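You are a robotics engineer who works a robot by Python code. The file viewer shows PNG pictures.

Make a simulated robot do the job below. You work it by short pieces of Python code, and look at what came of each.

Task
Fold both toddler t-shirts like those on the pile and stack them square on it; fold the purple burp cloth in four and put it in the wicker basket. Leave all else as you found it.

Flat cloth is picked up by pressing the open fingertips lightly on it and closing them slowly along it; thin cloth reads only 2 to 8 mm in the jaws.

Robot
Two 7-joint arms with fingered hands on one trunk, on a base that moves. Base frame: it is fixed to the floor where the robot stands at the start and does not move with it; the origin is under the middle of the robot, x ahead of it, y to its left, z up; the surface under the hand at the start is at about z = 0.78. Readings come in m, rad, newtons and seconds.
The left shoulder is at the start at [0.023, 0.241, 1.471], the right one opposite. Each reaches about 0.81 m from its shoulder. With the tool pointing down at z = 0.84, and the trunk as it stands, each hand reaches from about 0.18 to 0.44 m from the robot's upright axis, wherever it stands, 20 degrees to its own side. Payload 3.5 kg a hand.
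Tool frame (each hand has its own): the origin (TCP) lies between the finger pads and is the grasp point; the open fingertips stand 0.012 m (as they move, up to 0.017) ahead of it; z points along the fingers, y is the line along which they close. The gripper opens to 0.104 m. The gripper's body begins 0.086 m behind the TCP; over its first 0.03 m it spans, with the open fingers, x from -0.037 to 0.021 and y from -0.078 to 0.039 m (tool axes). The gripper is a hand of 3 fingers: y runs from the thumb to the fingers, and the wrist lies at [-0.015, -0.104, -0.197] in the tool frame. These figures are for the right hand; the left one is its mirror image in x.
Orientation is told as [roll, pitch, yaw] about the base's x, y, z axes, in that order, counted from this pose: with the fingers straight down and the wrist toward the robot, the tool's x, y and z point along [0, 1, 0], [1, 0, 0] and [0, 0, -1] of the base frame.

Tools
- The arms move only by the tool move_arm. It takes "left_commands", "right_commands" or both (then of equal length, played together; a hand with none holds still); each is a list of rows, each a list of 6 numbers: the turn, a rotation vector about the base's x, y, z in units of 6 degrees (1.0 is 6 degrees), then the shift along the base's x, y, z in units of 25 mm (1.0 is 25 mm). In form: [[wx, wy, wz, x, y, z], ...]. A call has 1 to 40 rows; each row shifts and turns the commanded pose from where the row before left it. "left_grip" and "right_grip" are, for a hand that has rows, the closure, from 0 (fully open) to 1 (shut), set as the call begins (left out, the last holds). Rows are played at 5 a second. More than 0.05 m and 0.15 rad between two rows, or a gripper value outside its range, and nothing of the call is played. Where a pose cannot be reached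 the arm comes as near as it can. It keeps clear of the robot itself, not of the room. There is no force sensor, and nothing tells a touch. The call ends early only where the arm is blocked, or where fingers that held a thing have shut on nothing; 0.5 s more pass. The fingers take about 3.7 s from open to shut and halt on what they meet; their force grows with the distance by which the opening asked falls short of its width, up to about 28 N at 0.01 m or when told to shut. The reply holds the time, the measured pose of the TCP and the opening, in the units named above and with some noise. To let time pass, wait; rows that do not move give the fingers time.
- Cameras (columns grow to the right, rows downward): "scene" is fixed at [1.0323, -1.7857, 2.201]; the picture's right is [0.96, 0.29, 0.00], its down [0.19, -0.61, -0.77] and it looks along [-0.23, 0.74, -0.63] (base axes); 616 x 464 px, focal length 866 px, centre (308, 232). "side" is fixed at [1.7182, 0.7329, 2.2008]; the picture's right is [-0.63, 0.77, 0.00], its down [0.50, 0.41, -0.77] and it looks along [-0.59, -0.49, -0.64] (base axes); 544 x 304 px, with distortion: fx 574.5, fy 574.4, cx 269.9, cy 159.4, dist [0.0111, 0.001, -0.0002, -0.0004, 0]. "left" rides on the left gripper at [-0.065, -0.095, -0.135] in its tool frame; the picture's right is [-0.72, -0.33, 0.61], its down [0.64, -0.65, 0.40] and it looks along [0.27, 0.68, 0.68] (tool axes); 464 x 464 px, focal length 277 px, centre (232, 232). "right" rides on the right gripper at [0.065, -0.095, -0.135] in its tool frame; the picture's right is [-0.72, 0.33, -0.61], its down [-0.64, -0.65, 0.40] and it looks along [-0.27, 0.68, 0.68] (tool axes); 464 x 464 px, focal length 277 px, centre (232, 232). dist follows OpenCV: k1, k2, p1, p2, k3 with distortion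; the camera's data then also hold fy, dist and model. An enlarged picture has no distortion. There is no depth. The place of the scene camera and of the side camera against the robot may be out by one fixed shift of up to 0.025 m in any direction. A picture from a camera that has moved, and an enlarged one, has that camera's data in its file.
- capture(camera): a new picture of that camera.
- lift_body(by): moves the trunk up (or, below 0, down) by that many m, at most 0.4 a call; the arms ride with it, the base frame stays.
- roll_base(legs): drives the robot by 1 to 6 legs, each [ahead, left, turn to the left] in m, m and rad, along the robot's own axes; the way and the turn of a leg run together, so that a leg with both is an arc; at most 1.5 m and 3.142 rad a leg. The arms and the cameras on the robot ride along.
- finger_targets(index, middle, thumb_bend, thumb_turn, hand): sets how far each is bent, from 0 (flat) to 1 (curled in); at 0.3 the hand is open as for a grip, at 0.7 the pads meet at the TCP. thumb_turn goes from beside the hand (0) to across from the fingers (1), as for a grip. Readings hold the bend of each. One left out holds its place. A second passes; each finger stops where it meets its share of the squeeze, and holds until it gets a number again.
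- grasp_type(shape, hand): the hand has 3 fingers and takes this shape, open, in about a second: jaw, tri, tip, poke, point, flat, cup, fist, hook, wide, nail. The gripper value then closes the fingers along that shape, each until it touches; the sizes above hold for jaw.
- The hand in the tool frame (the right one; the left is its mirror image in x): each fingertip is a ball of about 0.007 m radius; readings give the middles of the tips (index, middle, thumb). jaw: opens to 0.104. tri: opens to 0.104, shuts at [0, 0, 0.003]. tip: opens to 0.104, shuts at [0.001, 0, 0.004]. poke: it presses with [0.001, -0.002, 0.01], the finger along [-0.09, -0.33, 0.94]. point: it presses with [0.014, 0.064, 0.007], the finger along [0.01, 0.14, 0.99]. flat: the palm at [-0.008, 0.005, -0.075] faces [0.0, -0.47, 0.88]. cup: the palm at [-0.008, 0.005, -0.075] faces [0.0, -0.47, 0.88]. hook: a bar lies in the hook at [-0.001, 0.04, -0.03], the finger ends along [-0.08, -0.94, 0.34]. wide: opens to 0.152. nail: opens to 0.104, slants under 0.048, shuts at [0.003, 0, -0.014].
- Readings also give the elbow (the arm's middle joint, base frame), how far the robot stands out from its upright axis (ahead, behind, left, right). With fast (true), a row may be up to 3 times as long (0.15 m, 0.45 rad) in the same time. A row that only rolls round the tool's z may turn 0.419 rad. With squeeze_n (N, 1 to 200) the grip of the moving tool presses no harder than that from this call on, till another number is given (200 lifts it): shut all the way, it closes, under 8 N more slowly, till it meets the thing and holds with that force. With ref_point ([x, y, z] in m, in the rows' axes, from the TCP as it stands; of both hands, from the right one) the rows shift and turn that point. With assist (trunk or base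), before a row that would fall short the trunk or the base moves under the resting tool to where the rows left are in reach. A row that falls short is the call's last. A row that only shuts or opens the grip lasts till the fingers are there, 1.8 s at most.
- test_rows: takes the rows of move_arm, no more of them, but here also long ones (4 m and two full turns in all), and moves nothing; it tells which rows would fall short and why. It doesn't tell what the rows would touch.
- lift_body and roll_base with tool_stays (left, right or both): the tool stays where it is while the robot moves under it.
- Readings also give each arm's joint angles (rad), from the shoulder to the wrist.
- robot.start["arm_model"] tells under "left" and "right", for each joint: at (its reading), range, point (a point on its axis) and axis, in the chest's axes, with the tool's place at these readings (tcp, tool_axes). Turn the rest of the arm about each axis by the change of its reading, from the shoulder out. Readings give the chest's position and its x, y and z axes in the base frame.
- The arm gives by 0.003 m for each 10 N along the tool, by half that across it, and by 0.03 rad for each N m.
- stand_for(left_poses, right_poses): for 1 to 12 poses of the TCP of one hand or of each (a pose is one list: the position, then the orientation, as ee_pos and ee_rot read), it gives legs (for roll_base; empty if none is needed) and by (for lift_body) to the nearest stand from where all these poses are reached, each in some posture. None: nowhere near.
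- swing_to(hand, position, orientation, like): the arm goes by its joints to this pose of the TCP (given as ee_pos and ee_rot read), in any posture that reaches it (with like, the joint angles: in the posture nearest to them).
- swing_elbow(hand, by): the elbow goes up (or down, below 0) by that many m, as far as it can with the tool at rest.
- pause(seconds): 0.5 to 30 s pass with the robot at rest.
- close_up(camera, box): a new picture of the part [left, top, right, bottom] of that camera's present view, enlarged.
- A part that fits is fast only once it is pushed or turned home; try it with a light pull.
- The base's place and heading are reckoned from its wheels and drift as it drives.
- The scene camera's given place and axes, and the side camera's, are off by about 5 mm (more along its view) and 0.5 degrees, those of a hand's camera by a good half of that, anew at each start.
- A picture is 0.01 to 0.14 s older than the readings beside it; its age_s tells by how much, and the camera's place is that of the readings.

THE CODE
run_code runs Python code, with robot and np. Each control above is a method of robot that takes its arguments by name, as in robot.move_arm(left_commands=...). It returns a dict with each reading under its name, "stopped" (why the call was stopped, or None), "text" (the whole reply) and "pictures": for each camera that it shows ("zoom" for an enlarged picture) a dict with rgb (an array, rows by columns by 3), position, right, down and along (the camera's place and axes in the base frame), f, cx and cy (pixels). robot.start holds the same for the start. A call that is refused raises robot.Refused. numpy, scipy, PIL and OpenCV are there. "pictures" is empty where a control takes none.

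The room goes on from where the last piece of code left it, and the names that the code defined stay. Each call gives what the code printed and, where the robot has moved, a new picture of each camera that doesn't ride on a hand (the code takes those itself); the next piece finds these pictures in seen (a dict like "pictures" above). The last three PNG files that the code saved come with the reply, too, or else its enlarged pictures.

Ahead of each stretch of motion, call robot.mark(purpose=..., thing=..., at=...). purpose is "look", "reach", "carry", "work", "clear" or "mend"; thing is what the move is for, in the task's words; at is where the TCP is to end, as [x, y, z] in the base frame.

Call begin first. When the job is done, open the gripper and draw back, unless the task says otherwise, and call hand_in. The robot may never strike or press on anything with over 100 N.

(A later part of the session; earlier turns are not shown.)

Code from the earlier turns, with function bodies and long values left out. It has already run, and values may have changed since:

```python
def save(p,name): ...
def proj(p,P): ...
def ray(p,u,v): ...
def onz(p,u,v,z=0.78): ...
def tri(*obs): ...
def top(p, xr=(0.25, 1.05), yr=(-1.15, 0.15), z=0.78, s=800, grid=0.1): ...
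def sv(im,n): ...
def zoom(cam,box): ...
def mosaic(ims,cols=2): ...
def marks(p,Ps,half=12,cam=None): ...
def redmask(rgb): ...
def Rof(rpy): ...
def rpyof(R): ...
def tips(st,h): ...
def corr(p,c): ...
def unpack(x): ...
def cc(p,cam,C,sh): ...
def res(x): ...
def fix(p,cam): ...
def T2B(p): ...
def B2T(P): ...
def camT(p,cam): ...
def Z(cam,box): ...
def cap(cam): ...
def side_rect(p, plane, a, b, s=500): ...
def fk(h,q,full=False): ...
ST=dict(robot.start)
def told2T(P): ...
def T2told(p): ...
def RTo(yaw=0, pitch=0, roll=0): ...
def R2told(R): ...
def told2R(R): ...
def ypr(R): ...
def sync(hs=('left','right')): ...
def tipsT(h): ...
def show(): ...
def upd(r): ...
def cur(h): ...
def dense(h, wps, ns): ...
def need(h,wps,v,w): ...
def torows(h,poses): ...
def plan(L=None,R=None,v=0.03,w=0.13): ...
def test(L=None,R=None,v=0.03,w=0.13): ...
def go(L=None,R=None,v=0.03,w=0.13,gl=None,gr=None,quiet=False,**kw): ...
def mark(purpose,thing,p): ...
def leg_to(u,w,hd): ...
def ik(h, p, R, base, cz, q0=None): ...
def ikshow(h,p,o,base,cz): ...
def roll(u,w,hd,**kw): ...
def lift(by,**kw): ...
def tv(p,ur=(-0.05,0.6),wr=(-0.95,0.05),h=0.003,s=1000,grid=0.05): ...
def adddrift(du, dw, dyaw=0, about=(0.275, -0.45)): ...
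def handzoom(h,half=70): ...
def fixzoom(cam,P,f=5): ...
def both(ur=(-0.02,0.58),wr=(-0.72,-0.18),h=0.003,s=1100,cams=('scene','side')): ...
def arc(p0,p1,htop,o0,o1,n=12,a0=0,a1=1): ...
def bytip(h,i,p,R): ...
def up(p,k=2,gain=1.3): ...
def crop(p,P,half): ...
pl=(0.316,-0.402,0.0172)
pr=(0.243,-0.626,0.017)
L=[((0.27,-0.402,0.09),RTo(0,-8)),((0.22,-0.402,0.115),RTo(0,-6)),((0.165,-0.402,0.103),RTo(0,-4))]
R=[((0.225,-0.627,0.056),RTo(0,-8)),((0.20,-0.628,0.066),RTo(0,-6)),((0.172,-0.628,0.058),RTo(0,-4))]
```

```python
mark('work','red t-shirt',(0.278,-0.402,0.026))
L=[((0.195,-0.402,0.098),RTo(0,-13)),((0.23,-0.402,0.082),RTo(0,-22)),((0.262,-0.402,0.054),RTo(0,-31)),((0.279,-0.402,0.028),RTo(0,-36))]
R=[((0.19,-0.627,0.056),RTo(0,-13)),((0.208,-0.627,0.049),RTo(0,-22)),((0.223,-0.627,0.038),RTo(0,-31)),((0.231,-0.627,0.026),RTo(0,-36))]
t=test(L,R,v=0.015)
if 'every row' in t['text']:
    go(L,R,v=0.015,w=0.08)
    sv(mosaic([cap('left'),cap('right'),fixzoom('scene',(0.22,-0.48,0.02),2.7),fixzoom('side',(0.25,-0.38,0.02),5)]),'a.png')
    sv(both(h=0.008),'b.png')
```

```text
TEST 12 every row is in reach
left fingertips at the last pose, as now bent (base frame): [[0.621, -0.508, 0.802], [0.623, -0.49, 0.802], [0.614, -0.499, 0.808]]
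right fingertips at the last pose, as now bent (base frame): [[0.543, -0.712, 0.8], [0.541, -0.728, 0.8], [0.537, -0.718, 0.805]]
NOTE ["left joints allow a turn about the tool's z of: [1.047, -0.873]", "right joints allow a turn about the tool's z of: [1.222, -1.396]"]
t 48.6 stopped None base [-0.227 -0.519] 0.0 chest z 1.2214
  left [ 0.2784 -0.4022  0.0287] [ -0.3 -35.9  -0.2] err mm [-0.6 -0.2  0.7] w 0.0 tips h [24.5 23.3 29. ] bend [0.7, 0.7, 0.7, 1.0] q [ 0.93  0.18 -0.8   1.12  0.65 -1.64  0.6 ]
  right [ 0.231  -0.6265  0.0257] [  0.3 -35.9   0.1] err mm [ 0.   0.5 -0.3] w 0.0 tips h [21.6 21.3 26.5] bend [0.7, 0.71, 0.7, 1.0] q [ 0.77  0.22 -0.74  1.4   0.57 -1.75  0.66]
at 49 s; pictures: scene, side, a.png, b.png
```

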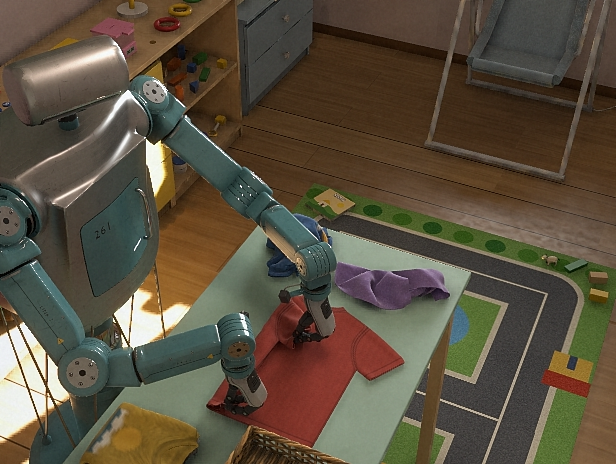

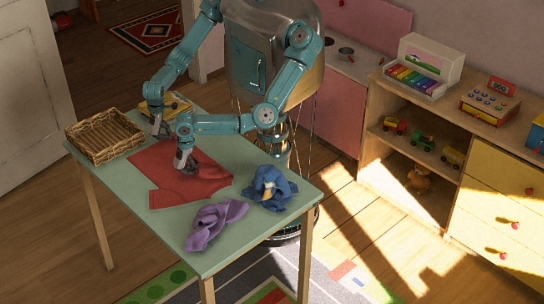

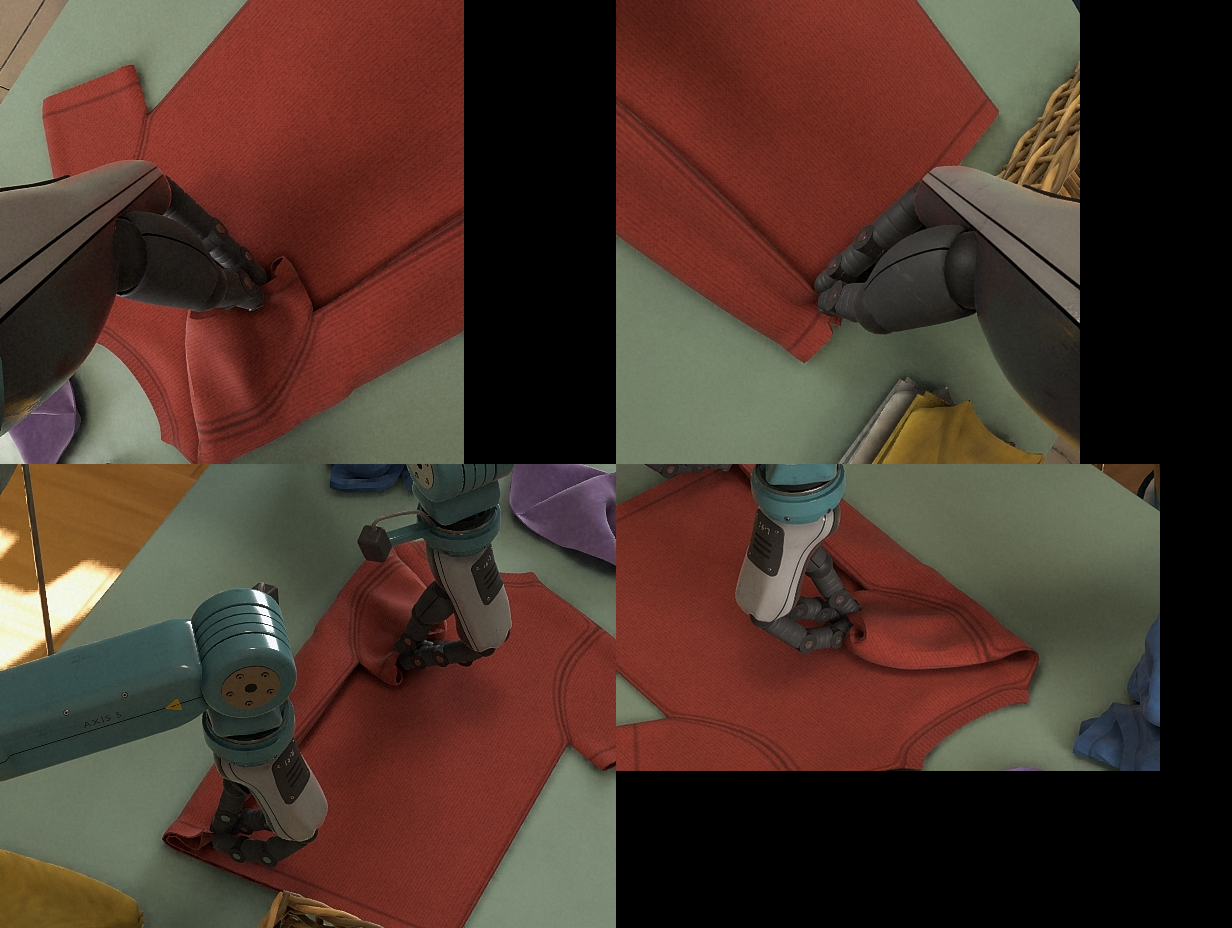

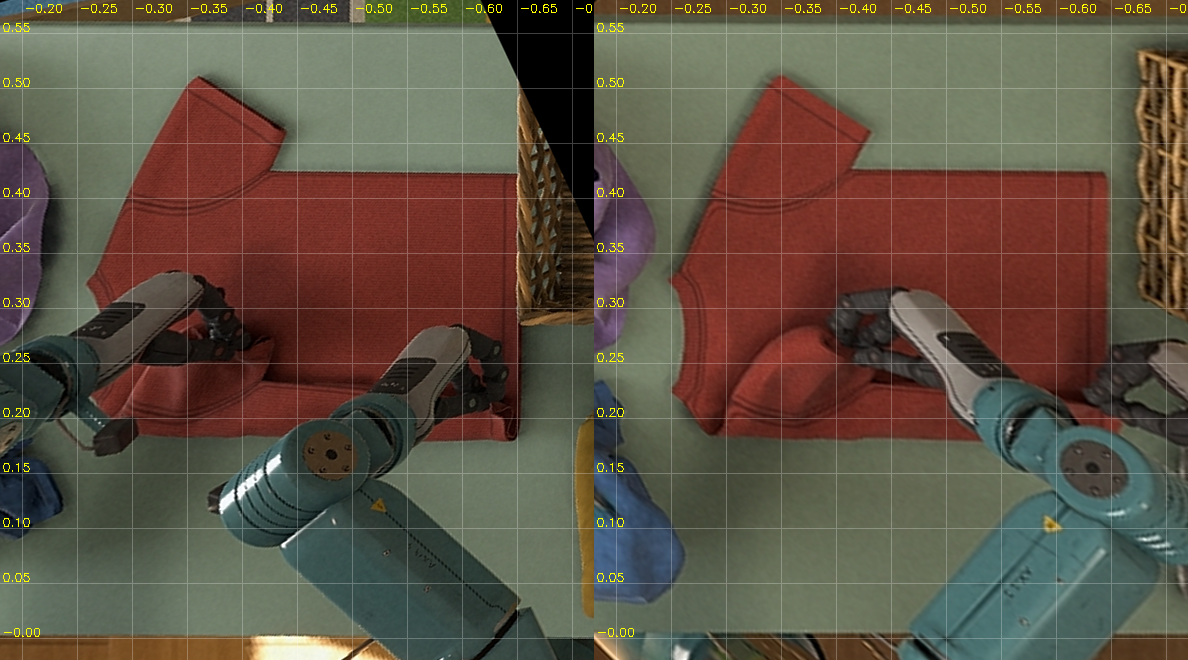

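```python
go([((0.291,-0.402,0.027),RTo(0,-36))],[((0.241,-0.627,0.025),RTo(0,-36))],v=0.005,quiet=True)
mark('clear','red t-shirt',(0.34,-0.39,0.06))
go([((0.294,-0.402,0.031),RTo(0,-34)),((0.30,-0.402,0.034),RTo(0,-30)),((0.325,-0.402,0.045),RTo(0,-18)),((0.36,-0.39,0.065),RTo(0,-5))],[((0.243,-0.627,0.029),RTo(0,-34)),((0.248,-0.627,0.032),RTo(0,-30)),((0.275,-0.627,0.042),RTo(0,-18)),((0.32,-0.625,0.065),RTo(0,-5))],v=[0.002,0.003,0.009,0.015],gl=0.72,gr=0.72)
sv(mosaic([cap('left'),cap('right'),fixzoom('scene',(0.22,-0.48,0.02),2.7),fixzoom('side',(0.25,-0.38,0.02),5)]),'a.png')
sv(both(h=0.008),'b.png')
```

```text
NOTE ["left joints allow a turn about the tool's z of: [0.873, -0.873]", "right joints allow a turn about the tool's z of: [1.222, -1.396]"]
NOTE ["left joints allow a turn about the tool's z of: [1.396, -1.396]", "right joints allow a turn about the tool's z of: [1.571, -1.92]"]
t 53.2 stopped None base [-0.227 -0.519] 0.0 chest z 1.2208
  left [ 0.3595 -0.3894  0.0656] [-0.  -5.1  0. ] err mm [-0.5  0.6  0.6] w 0.0304 tips h [60.4 59.6 65.3] bend [0.58, 0.59, 0.58, 1.0] q [ 0.87  0.3  -0.82  1.42  0.35 -1.35  0.73]
  right [ 0.3208 -0.625   0.0642] [ 0.3 -4.8  0. ] err mm [ 0.8  0.  -0.8] w 0.0286 tips h [58.2 58.8 63.7] bend [0.58, 0.59, 0.59, 1.0] q [ 0.77  0.3  -0.81  1.59  0.28 -1.44  0.77]
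at 53 s; pictures: scene, side, a.png, b.png
```

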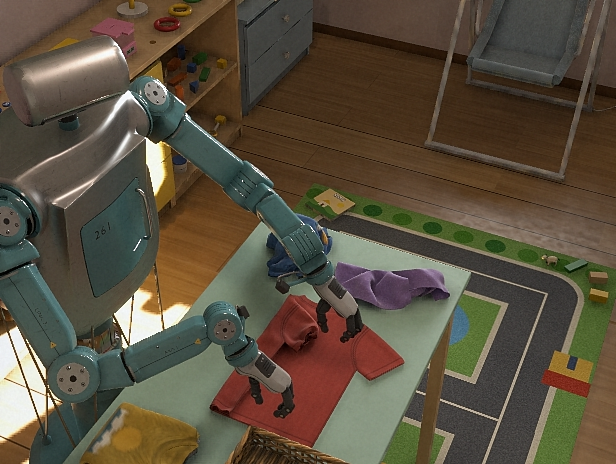

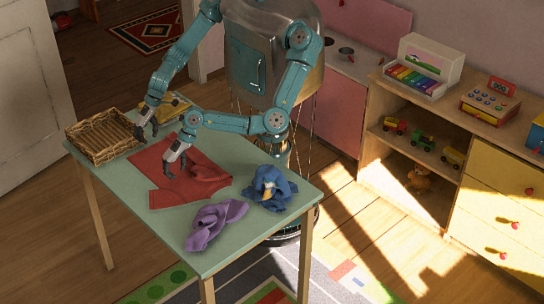

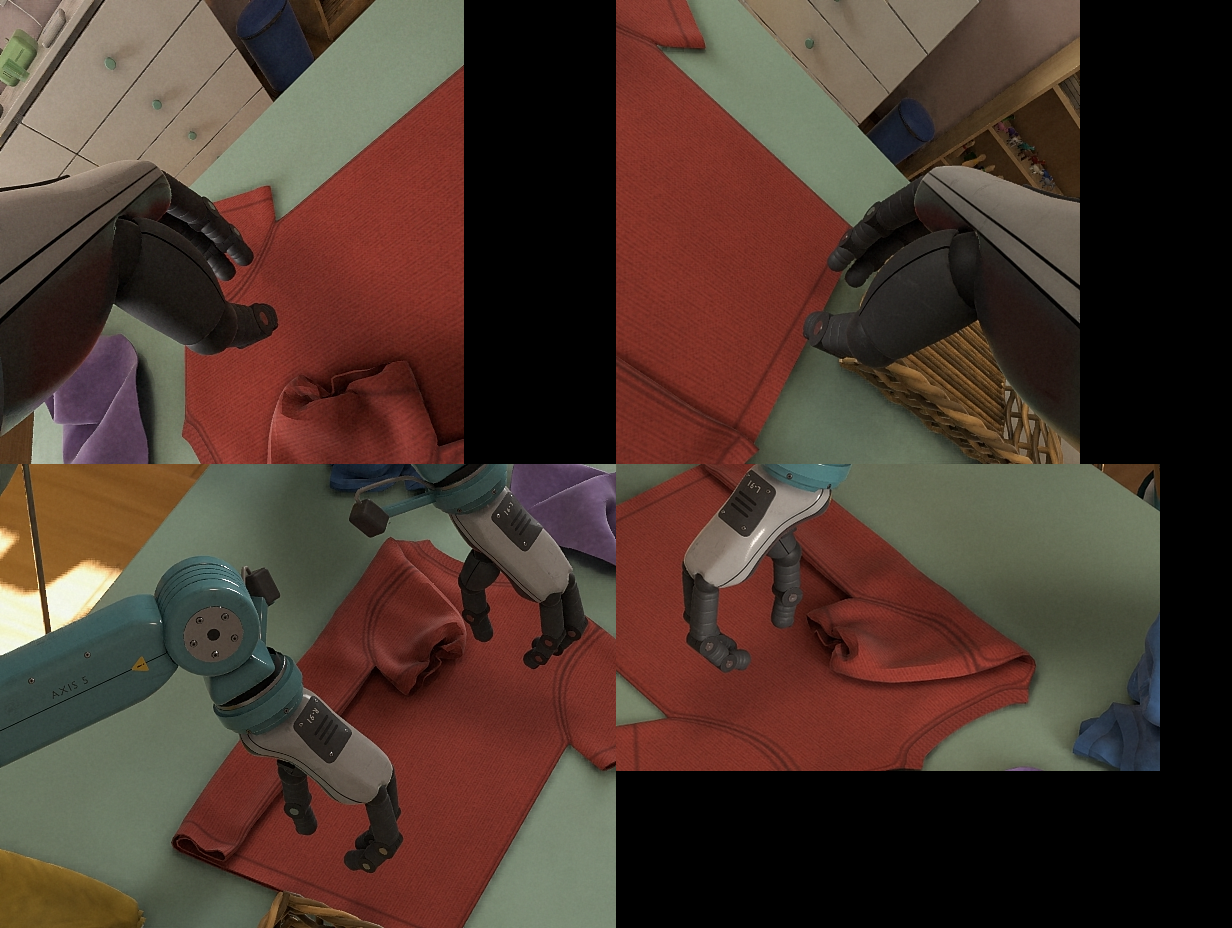

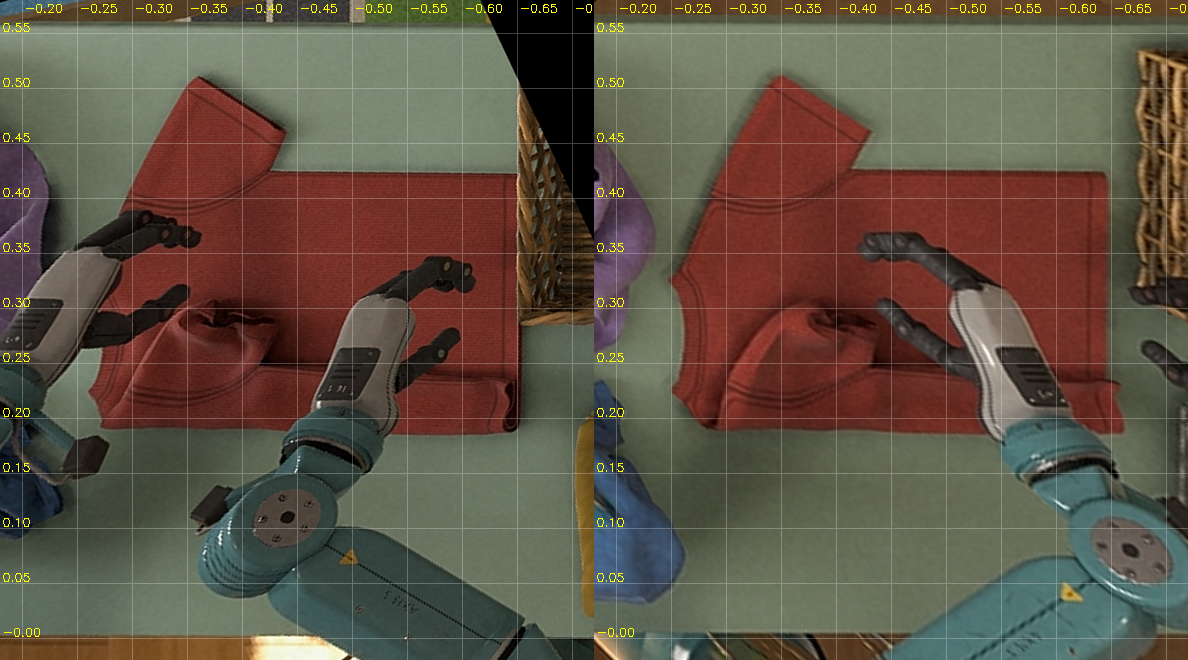

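```python
a=fixzoom('scene',(0.28,-0.37,0.02),6);b=fixzoom('side',(0.28,-0.37,0.02),6);c=Z('left',[260,330,394,464]);
A=up(crop(a,(0.285,-0.37,0.02),150));B=up(crop(b,(0.285,-0.37,0.02),150));C=up(c,1.3)
D=up(crop(fixzoom('scene',(0.215,-0.63,0.01),6),(0.215,-0.63,0.01),150))
sv(mosaic([A,B,C,D]),'a.png')
```

```text
at 53 s; pictures: a.png
```

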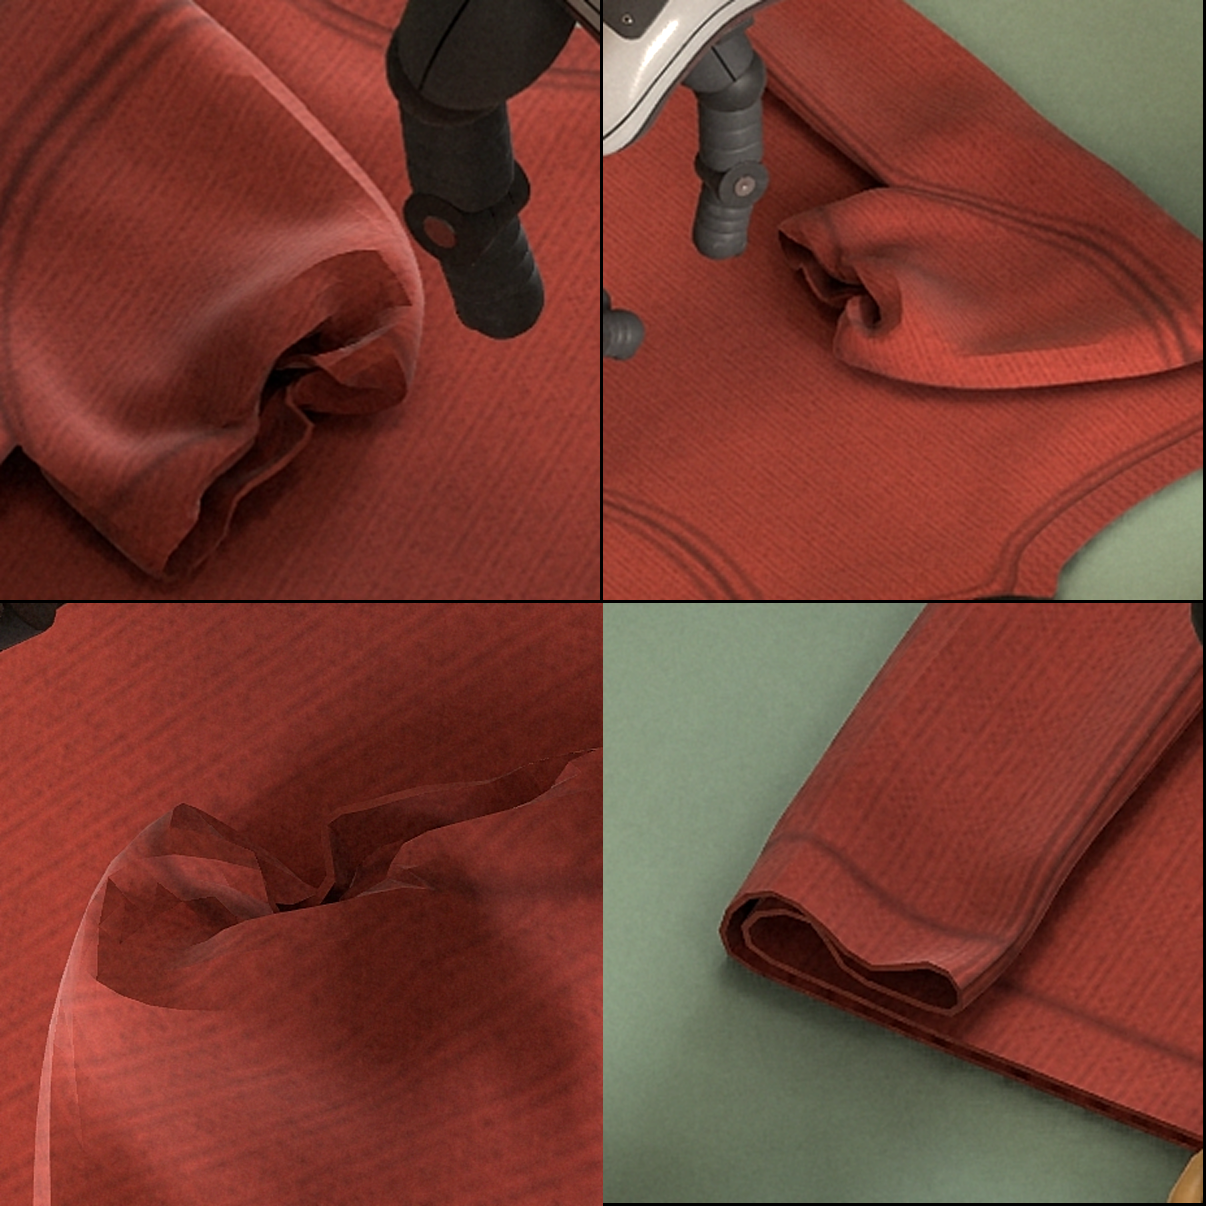

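```python
import time
t0=time.time()
mark('mend','red t-shirt',(0.281,-0.361,0.020))
go([((0.29,-0.363,0.062),RTo(0,0)),((0.281,-0.361,0.045),RTo(0,0)),((0.281,-0.361,0.020),RTo(0,0))],None,v=[0.02,0.015,0.006],gl=0.86)
a=fixzoom('scene',(0.28,-0.37,0.02),6);b=fixzoom('side',(0.28,-0.37,0.02),6)
mark('reach','red t-shirt',(0.498,-0.358,0.05))
go([((0.281,-0.361,0.045),RTo(0,0)),((0.30,-0.36,0.065),RTo(0,0)),((0.40,-0.358,0.06),RTo(0,2))],[((0.325,-0.625,0.065),RTo(0,-3)),((0.33,-0.625,0.065),RTo(0,0)),((0.35,-0.625,0.06),RTo(0,0))],v=[0.012,0.02,0.025],gl=0.73,gr=0.73)
c=fixzoom('scene',(0.28,-0.37,0.02),6);d=fixzoom('side',(0.28,-0.37,0.02),6)
sv(mosaic([a,b,c,d]),'a.png')
for b_,cz in(((-0.167,-0.50,0),1.22),((-0.167,-0.50,0),1.19),((-0.167,-0.52,0),1.19)):
    ikshow('left',(0.498,-0.358,0.012),(0,-2),b_,cz); ikshow('right',(0.412,-0.627,0.012),(0,-2),b_,cz)
print(time.time()-t0)
```

```text
NOTE ["left joints allow a turn about the tool's z of: [2.443, -2.443]"]
t 55.8 stopped None base [-0.227 -0.519] 0.0 chest z 1.221
  left [ 0.2807 -0.36    0.0205] [-0.  -0.1  0. ] err mm [-0.3  1.   0.5] w 0.0147 tips h [17.3 16.4 17.3] bend [0.65, 0.65, 0.65, 1.0] q [ 0.58  0.5  -0.85  1.77  0.19 -1.28  0.89]
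  right [ 0.3208 -0.6249  0.0643] [ 0.3 -4.9  0. ] err mm [ 0.8  0.1 -0.7] w 0.0286 tips h [58.2 58.9 63.9] bend [0.58, 0.59, 0.59, 1.0] q [ 0.77  0.3  -0.81  1.59  0.28 -1.44  0.77]
NOTE ["left joints allow a turn about the tool's z of: [1.396, -1.222]", "right joints allow a turn about the tool's z of: [1.571, -1.745]"]
t 58.3 stopped None base [-0.227 -0.519] 0.0 chest z 1.2214
  left [ 0.4001 -0.3576  0.0606] [-0.1  1.7  0.1] err mm [0.1 0.4 0.6] w 0.0274 tips h [57.  57.5 57.1] bend [0.59, 0.59, 0.6, 1.0] q [ 0.88  0.34 -0.82  1.32  0.32 -1.15  0.69]
  right [ 0.3514 -0.6243  0.0591] [ 0.2 -0.1  0.2] err mm [ 1.4  0.7 -0.9] w 0.0274 tips h [55.1 55.4 56.5] bend [0.59, 0.59, 0.59, 1.0] q [ 0.78  0.28 -0.82  1.49  0.22 -1.31  0.77]
left (0.498, -0.358, 0.012) (0, -2) err 10.8mm 2.2deg [ 1.09 -0.08 -0.63  0.2   0.34 -0.63  0.34] elbow [ 0.3   0.2  -0.12] wrist [ 0.55  0.16 -0.23]
right (0.412, -0.627, 0.012) (0, -2) err 0.0mm 0.0deg [ 0.68  0.12 -0.62  1.1   0.15 -1.1   0.54] elbow [ 0.23 -0.26 -0.22] wrist [ 0.48 -0.14 -0.23]
left (0.498, -0.358, 0.012) (0, -2) err 3.4mm 0.7deg [ 1.14 -0.09 -0.64  0.2   0.38 -0.7   0.31] elbow [ 0.3  0.2 -0.1] wrist [ 0.56  0.16 -0.2 ]
right (0.412, -0.627, 0.012) (0, -2) err 0.0mm 0.0deg [ 0.7   0.14 -0.62  1.2   0.18 -1.19  0.55] elbow [ 0.23 -0.27 -0.22] wrist [ 0.48 -0.14 -0.2 ]
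left (0.498, -0.358, 0.012) (0, -2) err 1.8mm 0.4deg [ 1.14 -0.06 -0.52  0.2   0.31 -0.71  0.24] elbow [ 0.3   0.21 -0.1 ] wrist [ 0.56  0.18 -0.2 ]
right (0.412, -0.627, 0.012) (0, -2) err 0.0mm 0.0deg [ 0.72  0.1  -0.64  1.17  0.16 -1.19  0.58] elbow [ 0.24 -0.25 -0.21] wrist [ 0.48 -0.12 -0.2 ]
26.25432276725769
at 58 s; pictures: scene, side, a.png
```

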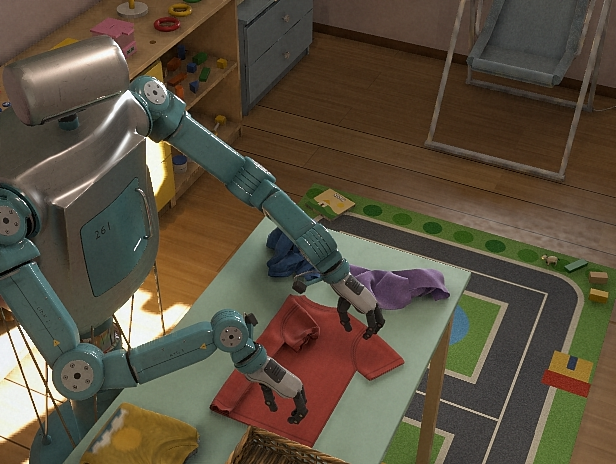

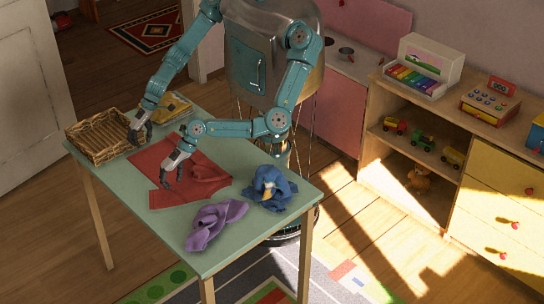

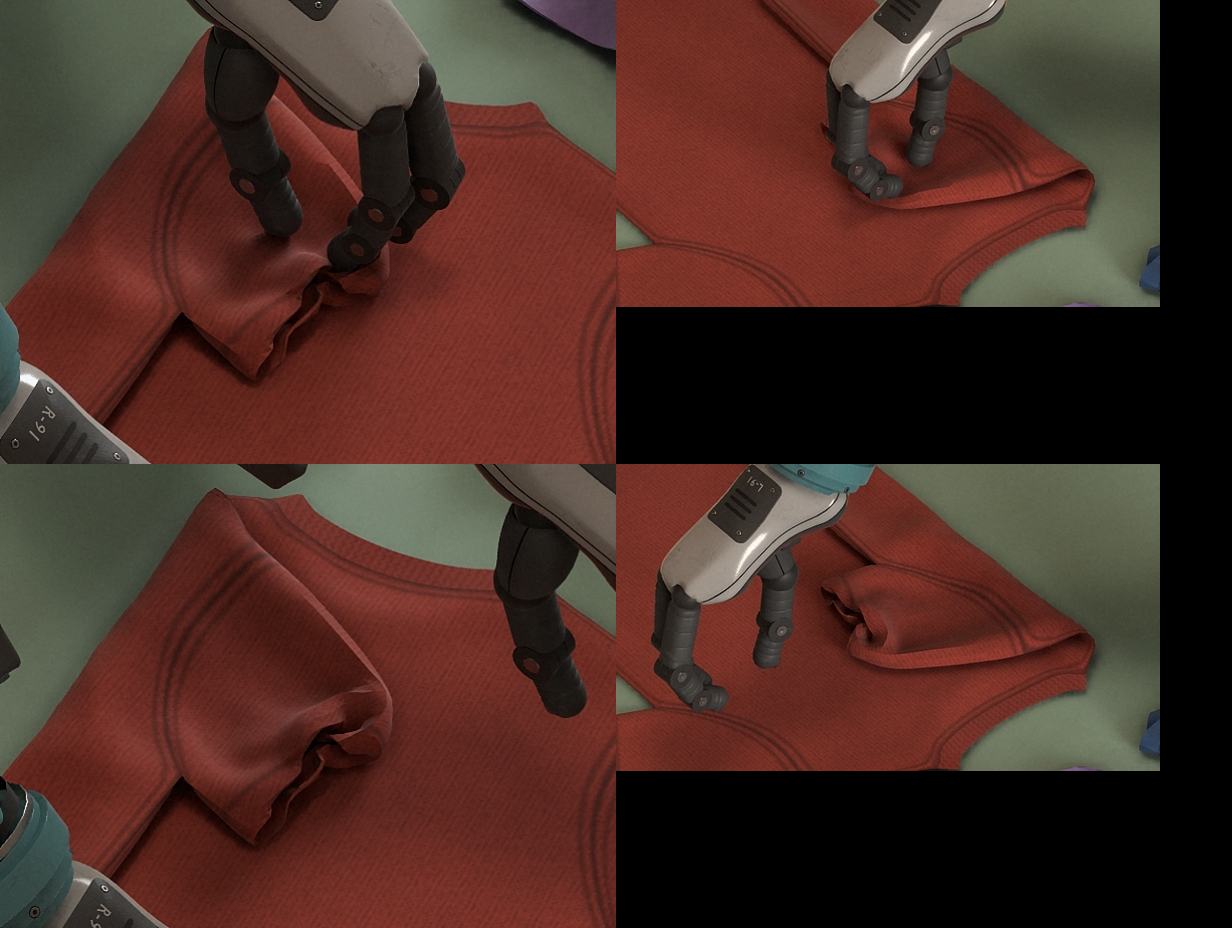

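```python
r=roll(-0.17,-0.525,-8,tool_stays='both'); sync()
L=[((0.497,-0.358,0.062),RTo(0,-2))];R=[((0.412,-0.626,0.062),RTo(0,-2))]
t=test(L,R)
go(L,R,v=0.025)
r=lift(-0.03)
cl=cap('left');cr=cap('right')
sv(mosaic([tv(cl,(0.3,0.6),(-0.55,-0.25),s=1600),tv(cr,(0.3,0.6),(-0.75,-0.45),s=1600)]),'b.png')
```

```text
t 60.2 stopped None base [-0.167 -0.52 ] -8.2 chest z 1.2207
  left [ 0.3995 -0.3567  0.0603] [ 0.1  1.9 -0.2] err mm [-0.5  1.3  0.3] w 0.0274 tips h [56.8 57.2 56.8] bend [0.59, 0.59, 0.6, 1.0] q [ 0.62  0.65 -0.72  1.78  0.3  -1.28  0.89]
  right [ 0.3511 -0.6237  0.0597] [0.1 0.2 0.1] err mm [ 1.1  1.3 -0.3] w 0.0274 tips h [55.8 56.1 57. ] bend [0.59, 0.59, 0.59, 1.0] q [ 0.76  0.19 -0.93  1.59  0.17 -1.37  0.8 ]
TEST 4 every row is in reach
left fingertips at the last pose, as now bent (base frame): [[0.864, -0.498, 0.836], [0.867, -0.481, 0.836], [0.823, -0.486, 0.838]]
right fingertips at the last pose, as now bent (base frame): [[0.744, -0.739, 0.836], [0.742, -0.756, 0.836], [0.701, -0.739, 0.839]]
NOTE ["left joints allow a turn about the tool's z of: [1.047, -1.222]", "right joints allow a turn about the tool's z of: [1.047, -1.222]"]
t 61.5 stopped None base [-0.167 -0.52 ] -8.2 chest z 1.2207
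  left [ 0.4977 -0.3584  0.0619] [-0.  -2.2 -0.2] err mm [ 0.7 -0.4 -0.1] w 0.0274 tips h [56.9 57.3 60. ] bend [0.59, 0.59, 0.6, 1.0] q [ 0.91  0.45 -0.72  1.22  0.44 -1.16  0.63]
  right [ 0.4122 -0.6258  0.062 ] [ 0.1 -2.1  0.2] err mm [0.2 0.2 0. ] w 0.0274 tips h [57.2 57.6 60.2] bend [0.59, 0.59, 0.59, 1.0] q [ 0.91  0.07 -0.88  1.25  0.26 -1.25  0.69]
t 62.5 stopped None base [-0.167 -0.52 ] -8.2 chest z 1.1907
  left [ 0.4976 -0.358   0.0324] [-0.  -2.  -0.2] err mm [0. 0. 0.] w 0.0274 tips h [27.5 27.8 30.4] bend [0.59, 0.59, 0.6, 1.0] q [ 0.8   0.32 -0.43  1.28  0.26 -1.24  0.46]
  right [ 0.4127 -0.6263  0.0322] [-0.  -2.1  0.2] err mm [0. 0. 0.] w 0.0274 tips h [27.4 27.8 30.4] bend [0.59, 0.59, 0.59, 1.0] q [ 0.78 -0.06 -0.6   1.3   0.04 -1.31  0.48]
at 63 s; pictures: scene, side, b.png
```

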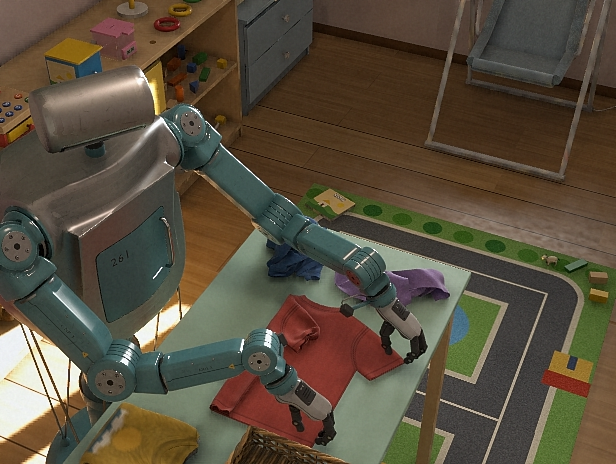

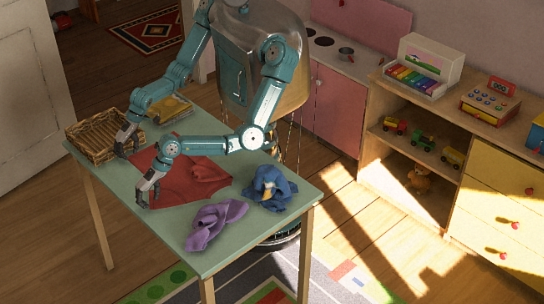

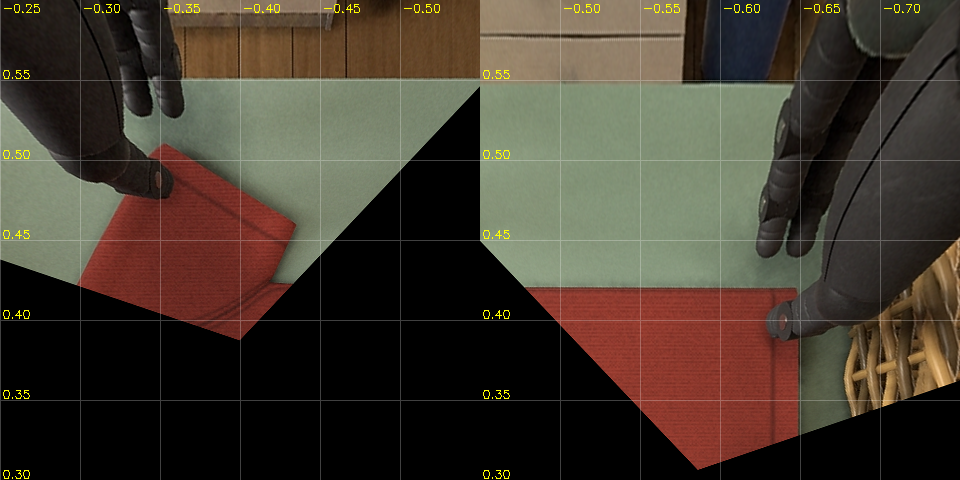

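```python
mark('reach','red t-shirt',(0.497,-0.3555,0.012))
go([((0.497,-0.3555,0.018),RTo(0,-2)),((0.497,-0.3555,0.012),RTo(0,-2))],[((0.4115,-0.626,0.018),RTo(0,-2)),((0.4115,-0.626,0.012),RTo(0,-2))],v=[0.008,0.003])
sv(mosaic([handzoom('left',50),handzoom('right',50)]),'a.png')
mark('work','red t-shirt',(0.485,-0.3555,0.012))
pl=(0.485,-0.3555,0.012);pr=(0.3995,-0.626,0.012)
go([(pl,RTo(0,-2))]*4,[(pr,RTo(0,-2))]*4,v=0.0025,gl=1,gr=1)
sv(mosaic([handzoom('left',50),handzoom('right',50),fixzoom('scene',(0.485,-0.356,0.02),6),fixzoom('side',(0.485,-0.356,0.02),6)]),'b.png')
```

```text
NOTE ["left joints allow a turn about the tool's z of: [1.047, -1.222]", "right joints allow a turn about the tool's z of: [1.047, -1.222]"]
t 63.7 stopped None base [-0.167 -0.52 ] -8.2 chest z 1.191
  left [ 0.497  -0.3554  0.0135] [ 0.1 -1.9  0. ] err mm [-0.   0.1  1.5] w 0.0277 tips h [ 8.6  9.  11.4] bend [0.6, 0.59, 0.6, 1.0] q [ 0.78  0.32 -0.44  1.24  0.25 -1.18  0.46]
  right [ 0.4119 -0.6253  0.0139] [-0.  -1.6 -0.3] err mm [0.4 0.7 1.9] w 0.0273 tips h [ 9.3  9.8 11.9] bend [0.59, 0.59, 0.59, 1.0] q [ 0.81  0.   -0.73  1.25  0.1  -1.24  0.58]
NOTE ["left joints allow a turn about the tool's z of: [1.222, -1.222]", "right joints allow a turn about the tool's z of: [1.222, -1.396]"]
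t 65.8 stopped None base [-0.167 -0.52 ] -8.2 chest z 1.1909
  left [ 0.4845 -0.3557  0.0136] [ 0.1 -2.   0.1] err mm [-0.5 -0.2  1.6] w 0.0 tips h [ 9.  12.7 12.4] bend [0.71, 0.73, 0.7, 1.0] q [ 0.74  0.34 -0.44  1.31  0.24 -1.22  0.48]
  right [ 0.3999 -0.6249  0.0143] [-0.  -1.6 -0.2] err mm [0.4 1.1 2.3] w 0.0 tips h [ 9.8  9.9 10.3] bend [0.69, 0.71, 0.7, 1.0] q [ 0.77  0.02 -0.74  1.32  0.09 -1.28  0.59]
at 66 s; pictures: scene, side, a.png, b.png
```

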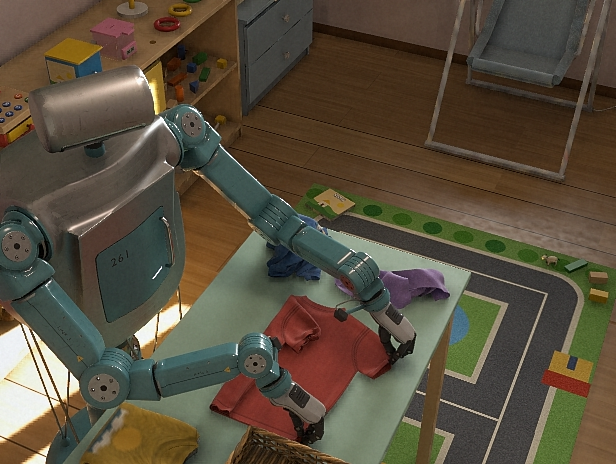

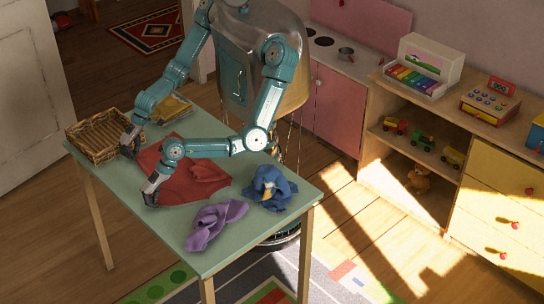

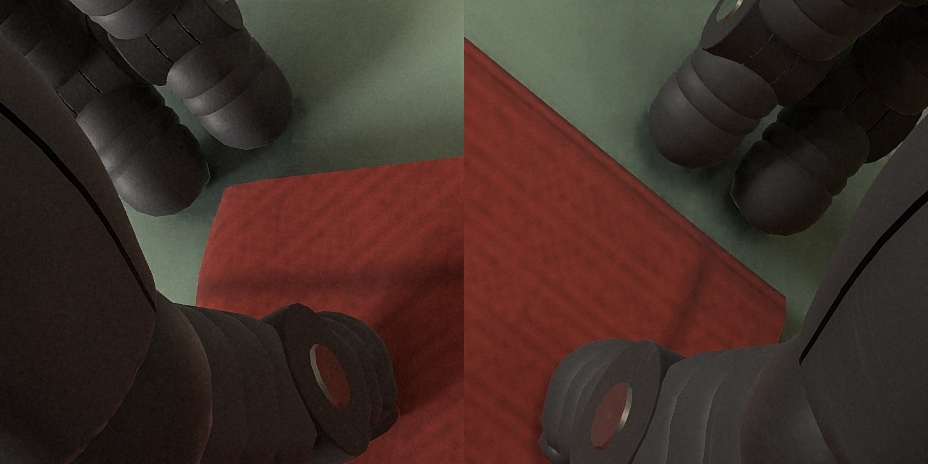

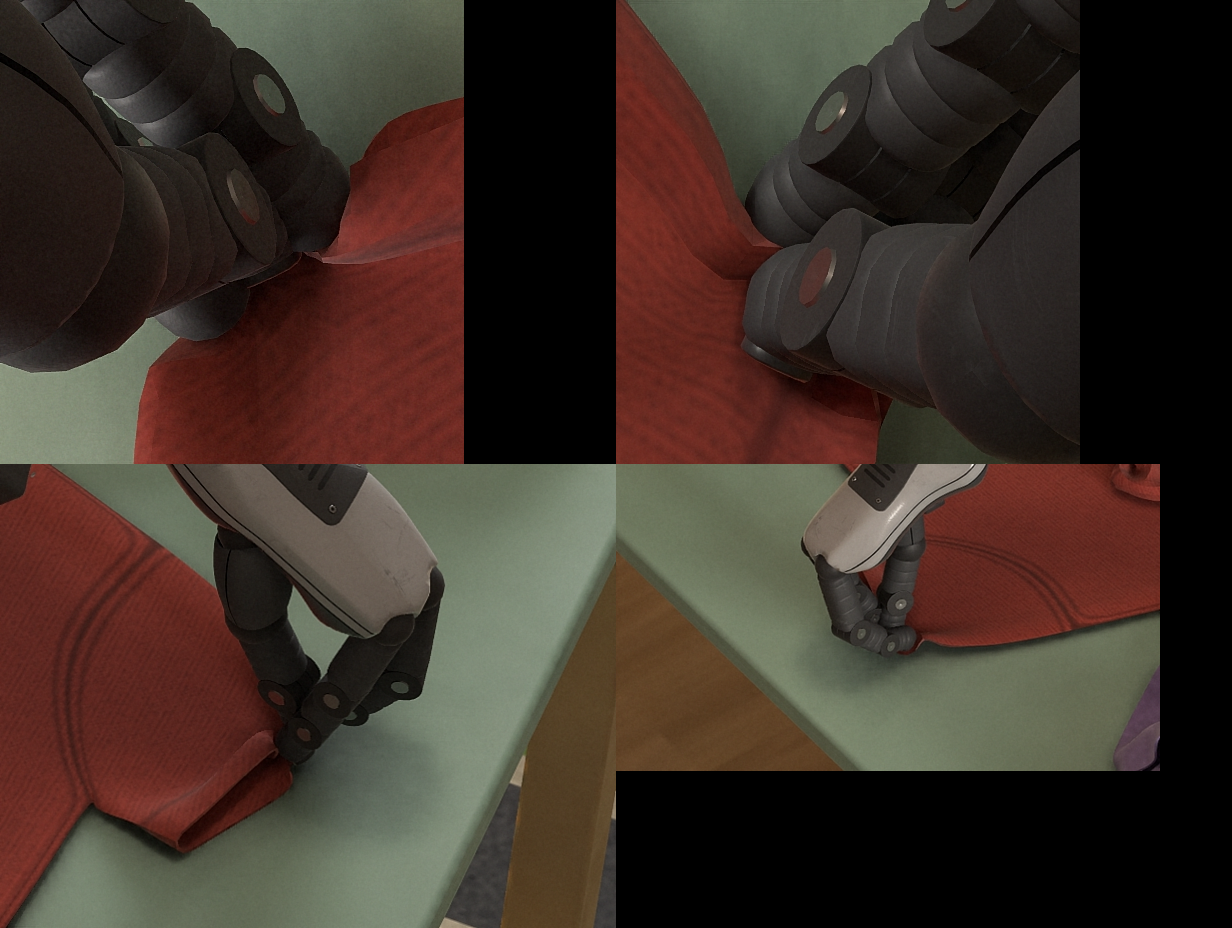

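```python
aL=dict(p0=(0.485,-0.3555,0.0125),p1=(0.238,-0.357,0.038),htop=0.118,o0=(0,-2),o1=(0,40),n=16)
aR=dict(p0=(0.3995,-0.626,0.0125),p1=(0.321,-0.627,0.028),htop=0.052,o0=(0,-2),o1=(0,40),n=16)
t=test(arc(**aL),arc(**aR))
mark('work','red t-shirt',aL['p1'])
go(arc(**aL,a1=0.375),arc(**aR,a1=0.375))
sv(mosaic([cap('left'),cap('right'),fixzoom('scene',(0.4,-0.45,0.03),2.7),fixzoom('side',(0.4,-0.45,0.03),3.5)]),'a.png')
```

```text
TEST 16 every row is in reach
left fingertips at the last pose, as now bent (base frame): [[0.589, -0.459, 0.815], [0.589, -0.44, 0.814], [0.59, -0.451, 0.817]]
right fingertips at the last pose, as now bent (base frame): [[0.638, -0.724, 0.806], [0.636, -0.74, 0.806], [0.629, -0.73, 0.798]]
NOTE ["left joints allow a turn about the tool's z of: [4.014, -2.094]", "right joints allow a turn about the tool's z of: [0.698, -2.618]"]
t 67.8 stopped None base [-0.167 -0.52 ] -8.2 chest z 1.1908
  left [ 0.4088 -0.3559  0.1058] [ 0.1 14.   0.2] err mm [ 0.   0.  -0.3] w 0.0 tips h [102.3 103.6 105.4] bend [0.69, 0.72, 0.74, 1.0] q [ 0.45  0.47 -0.38  2.03  0.06 -1.38  0.65]
  right [ 0.3756 -0.6263  0.0469] [ 0.1 13.9 -0.3] err mm [0.3 0.  0.3] w 0.0 tips h [43.6 44.  41. ] bend [0.7, 0.71, 0.7, 1.0] q [ 0.59  0.13 -0.78  1.69 -0.14 -1.22  0.71]
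at 68 s; pictures: scene, side, a.png
```

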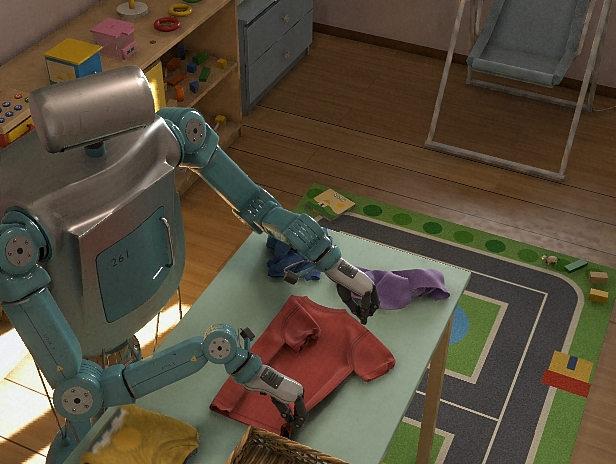

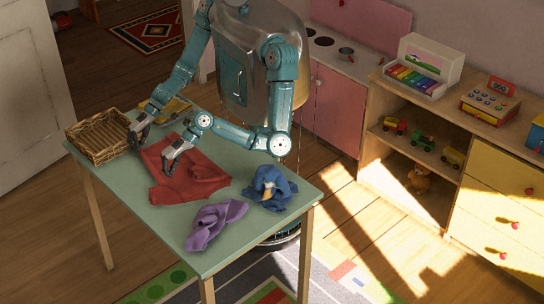

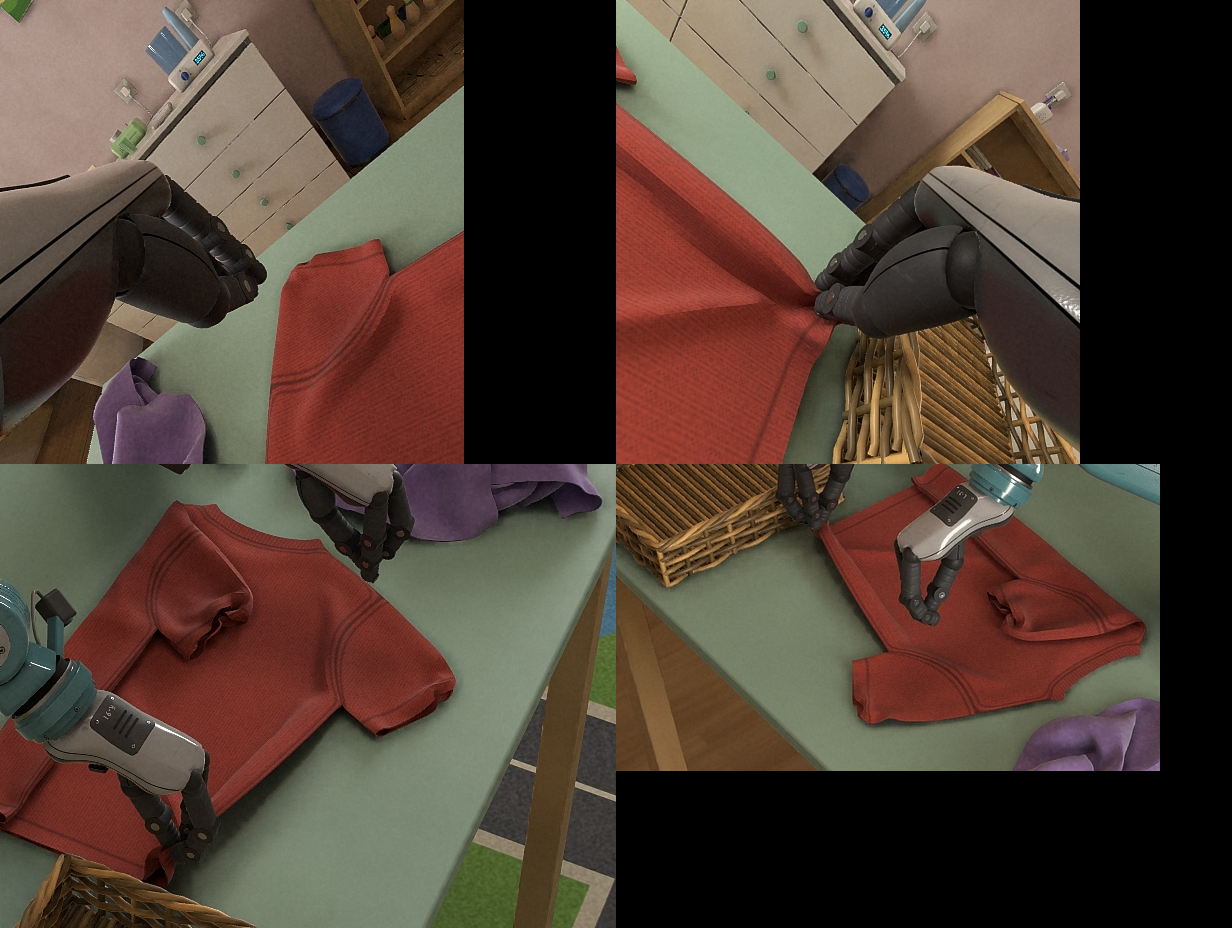

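```python
a=fixzoom('scene',(0.46,-0.38,0.01),6);b=fixzoom('side',(0.46,-0.38,0.01),6);c=Z('left',[270,220,410,360]);
A=up(crop(a,(0.465,-0.385,0.01),150));B=up(crop(b,(0.465,-0.385,0.01),150));C=up(c,1.3)
sv(mosaic([A,B,C,tv(c,(0.38,0.54),(-0.46,-0.3),0.006,3700)]),'a.png')
print(ST['left_fingertips'])
```

```text
[[-0.008, 0.0048, 0.0048], [0.0123, 0.0003, 0.0024], [0.0011, -0.0004, 0.0003]]
at 68 s; pictures: a.png
```

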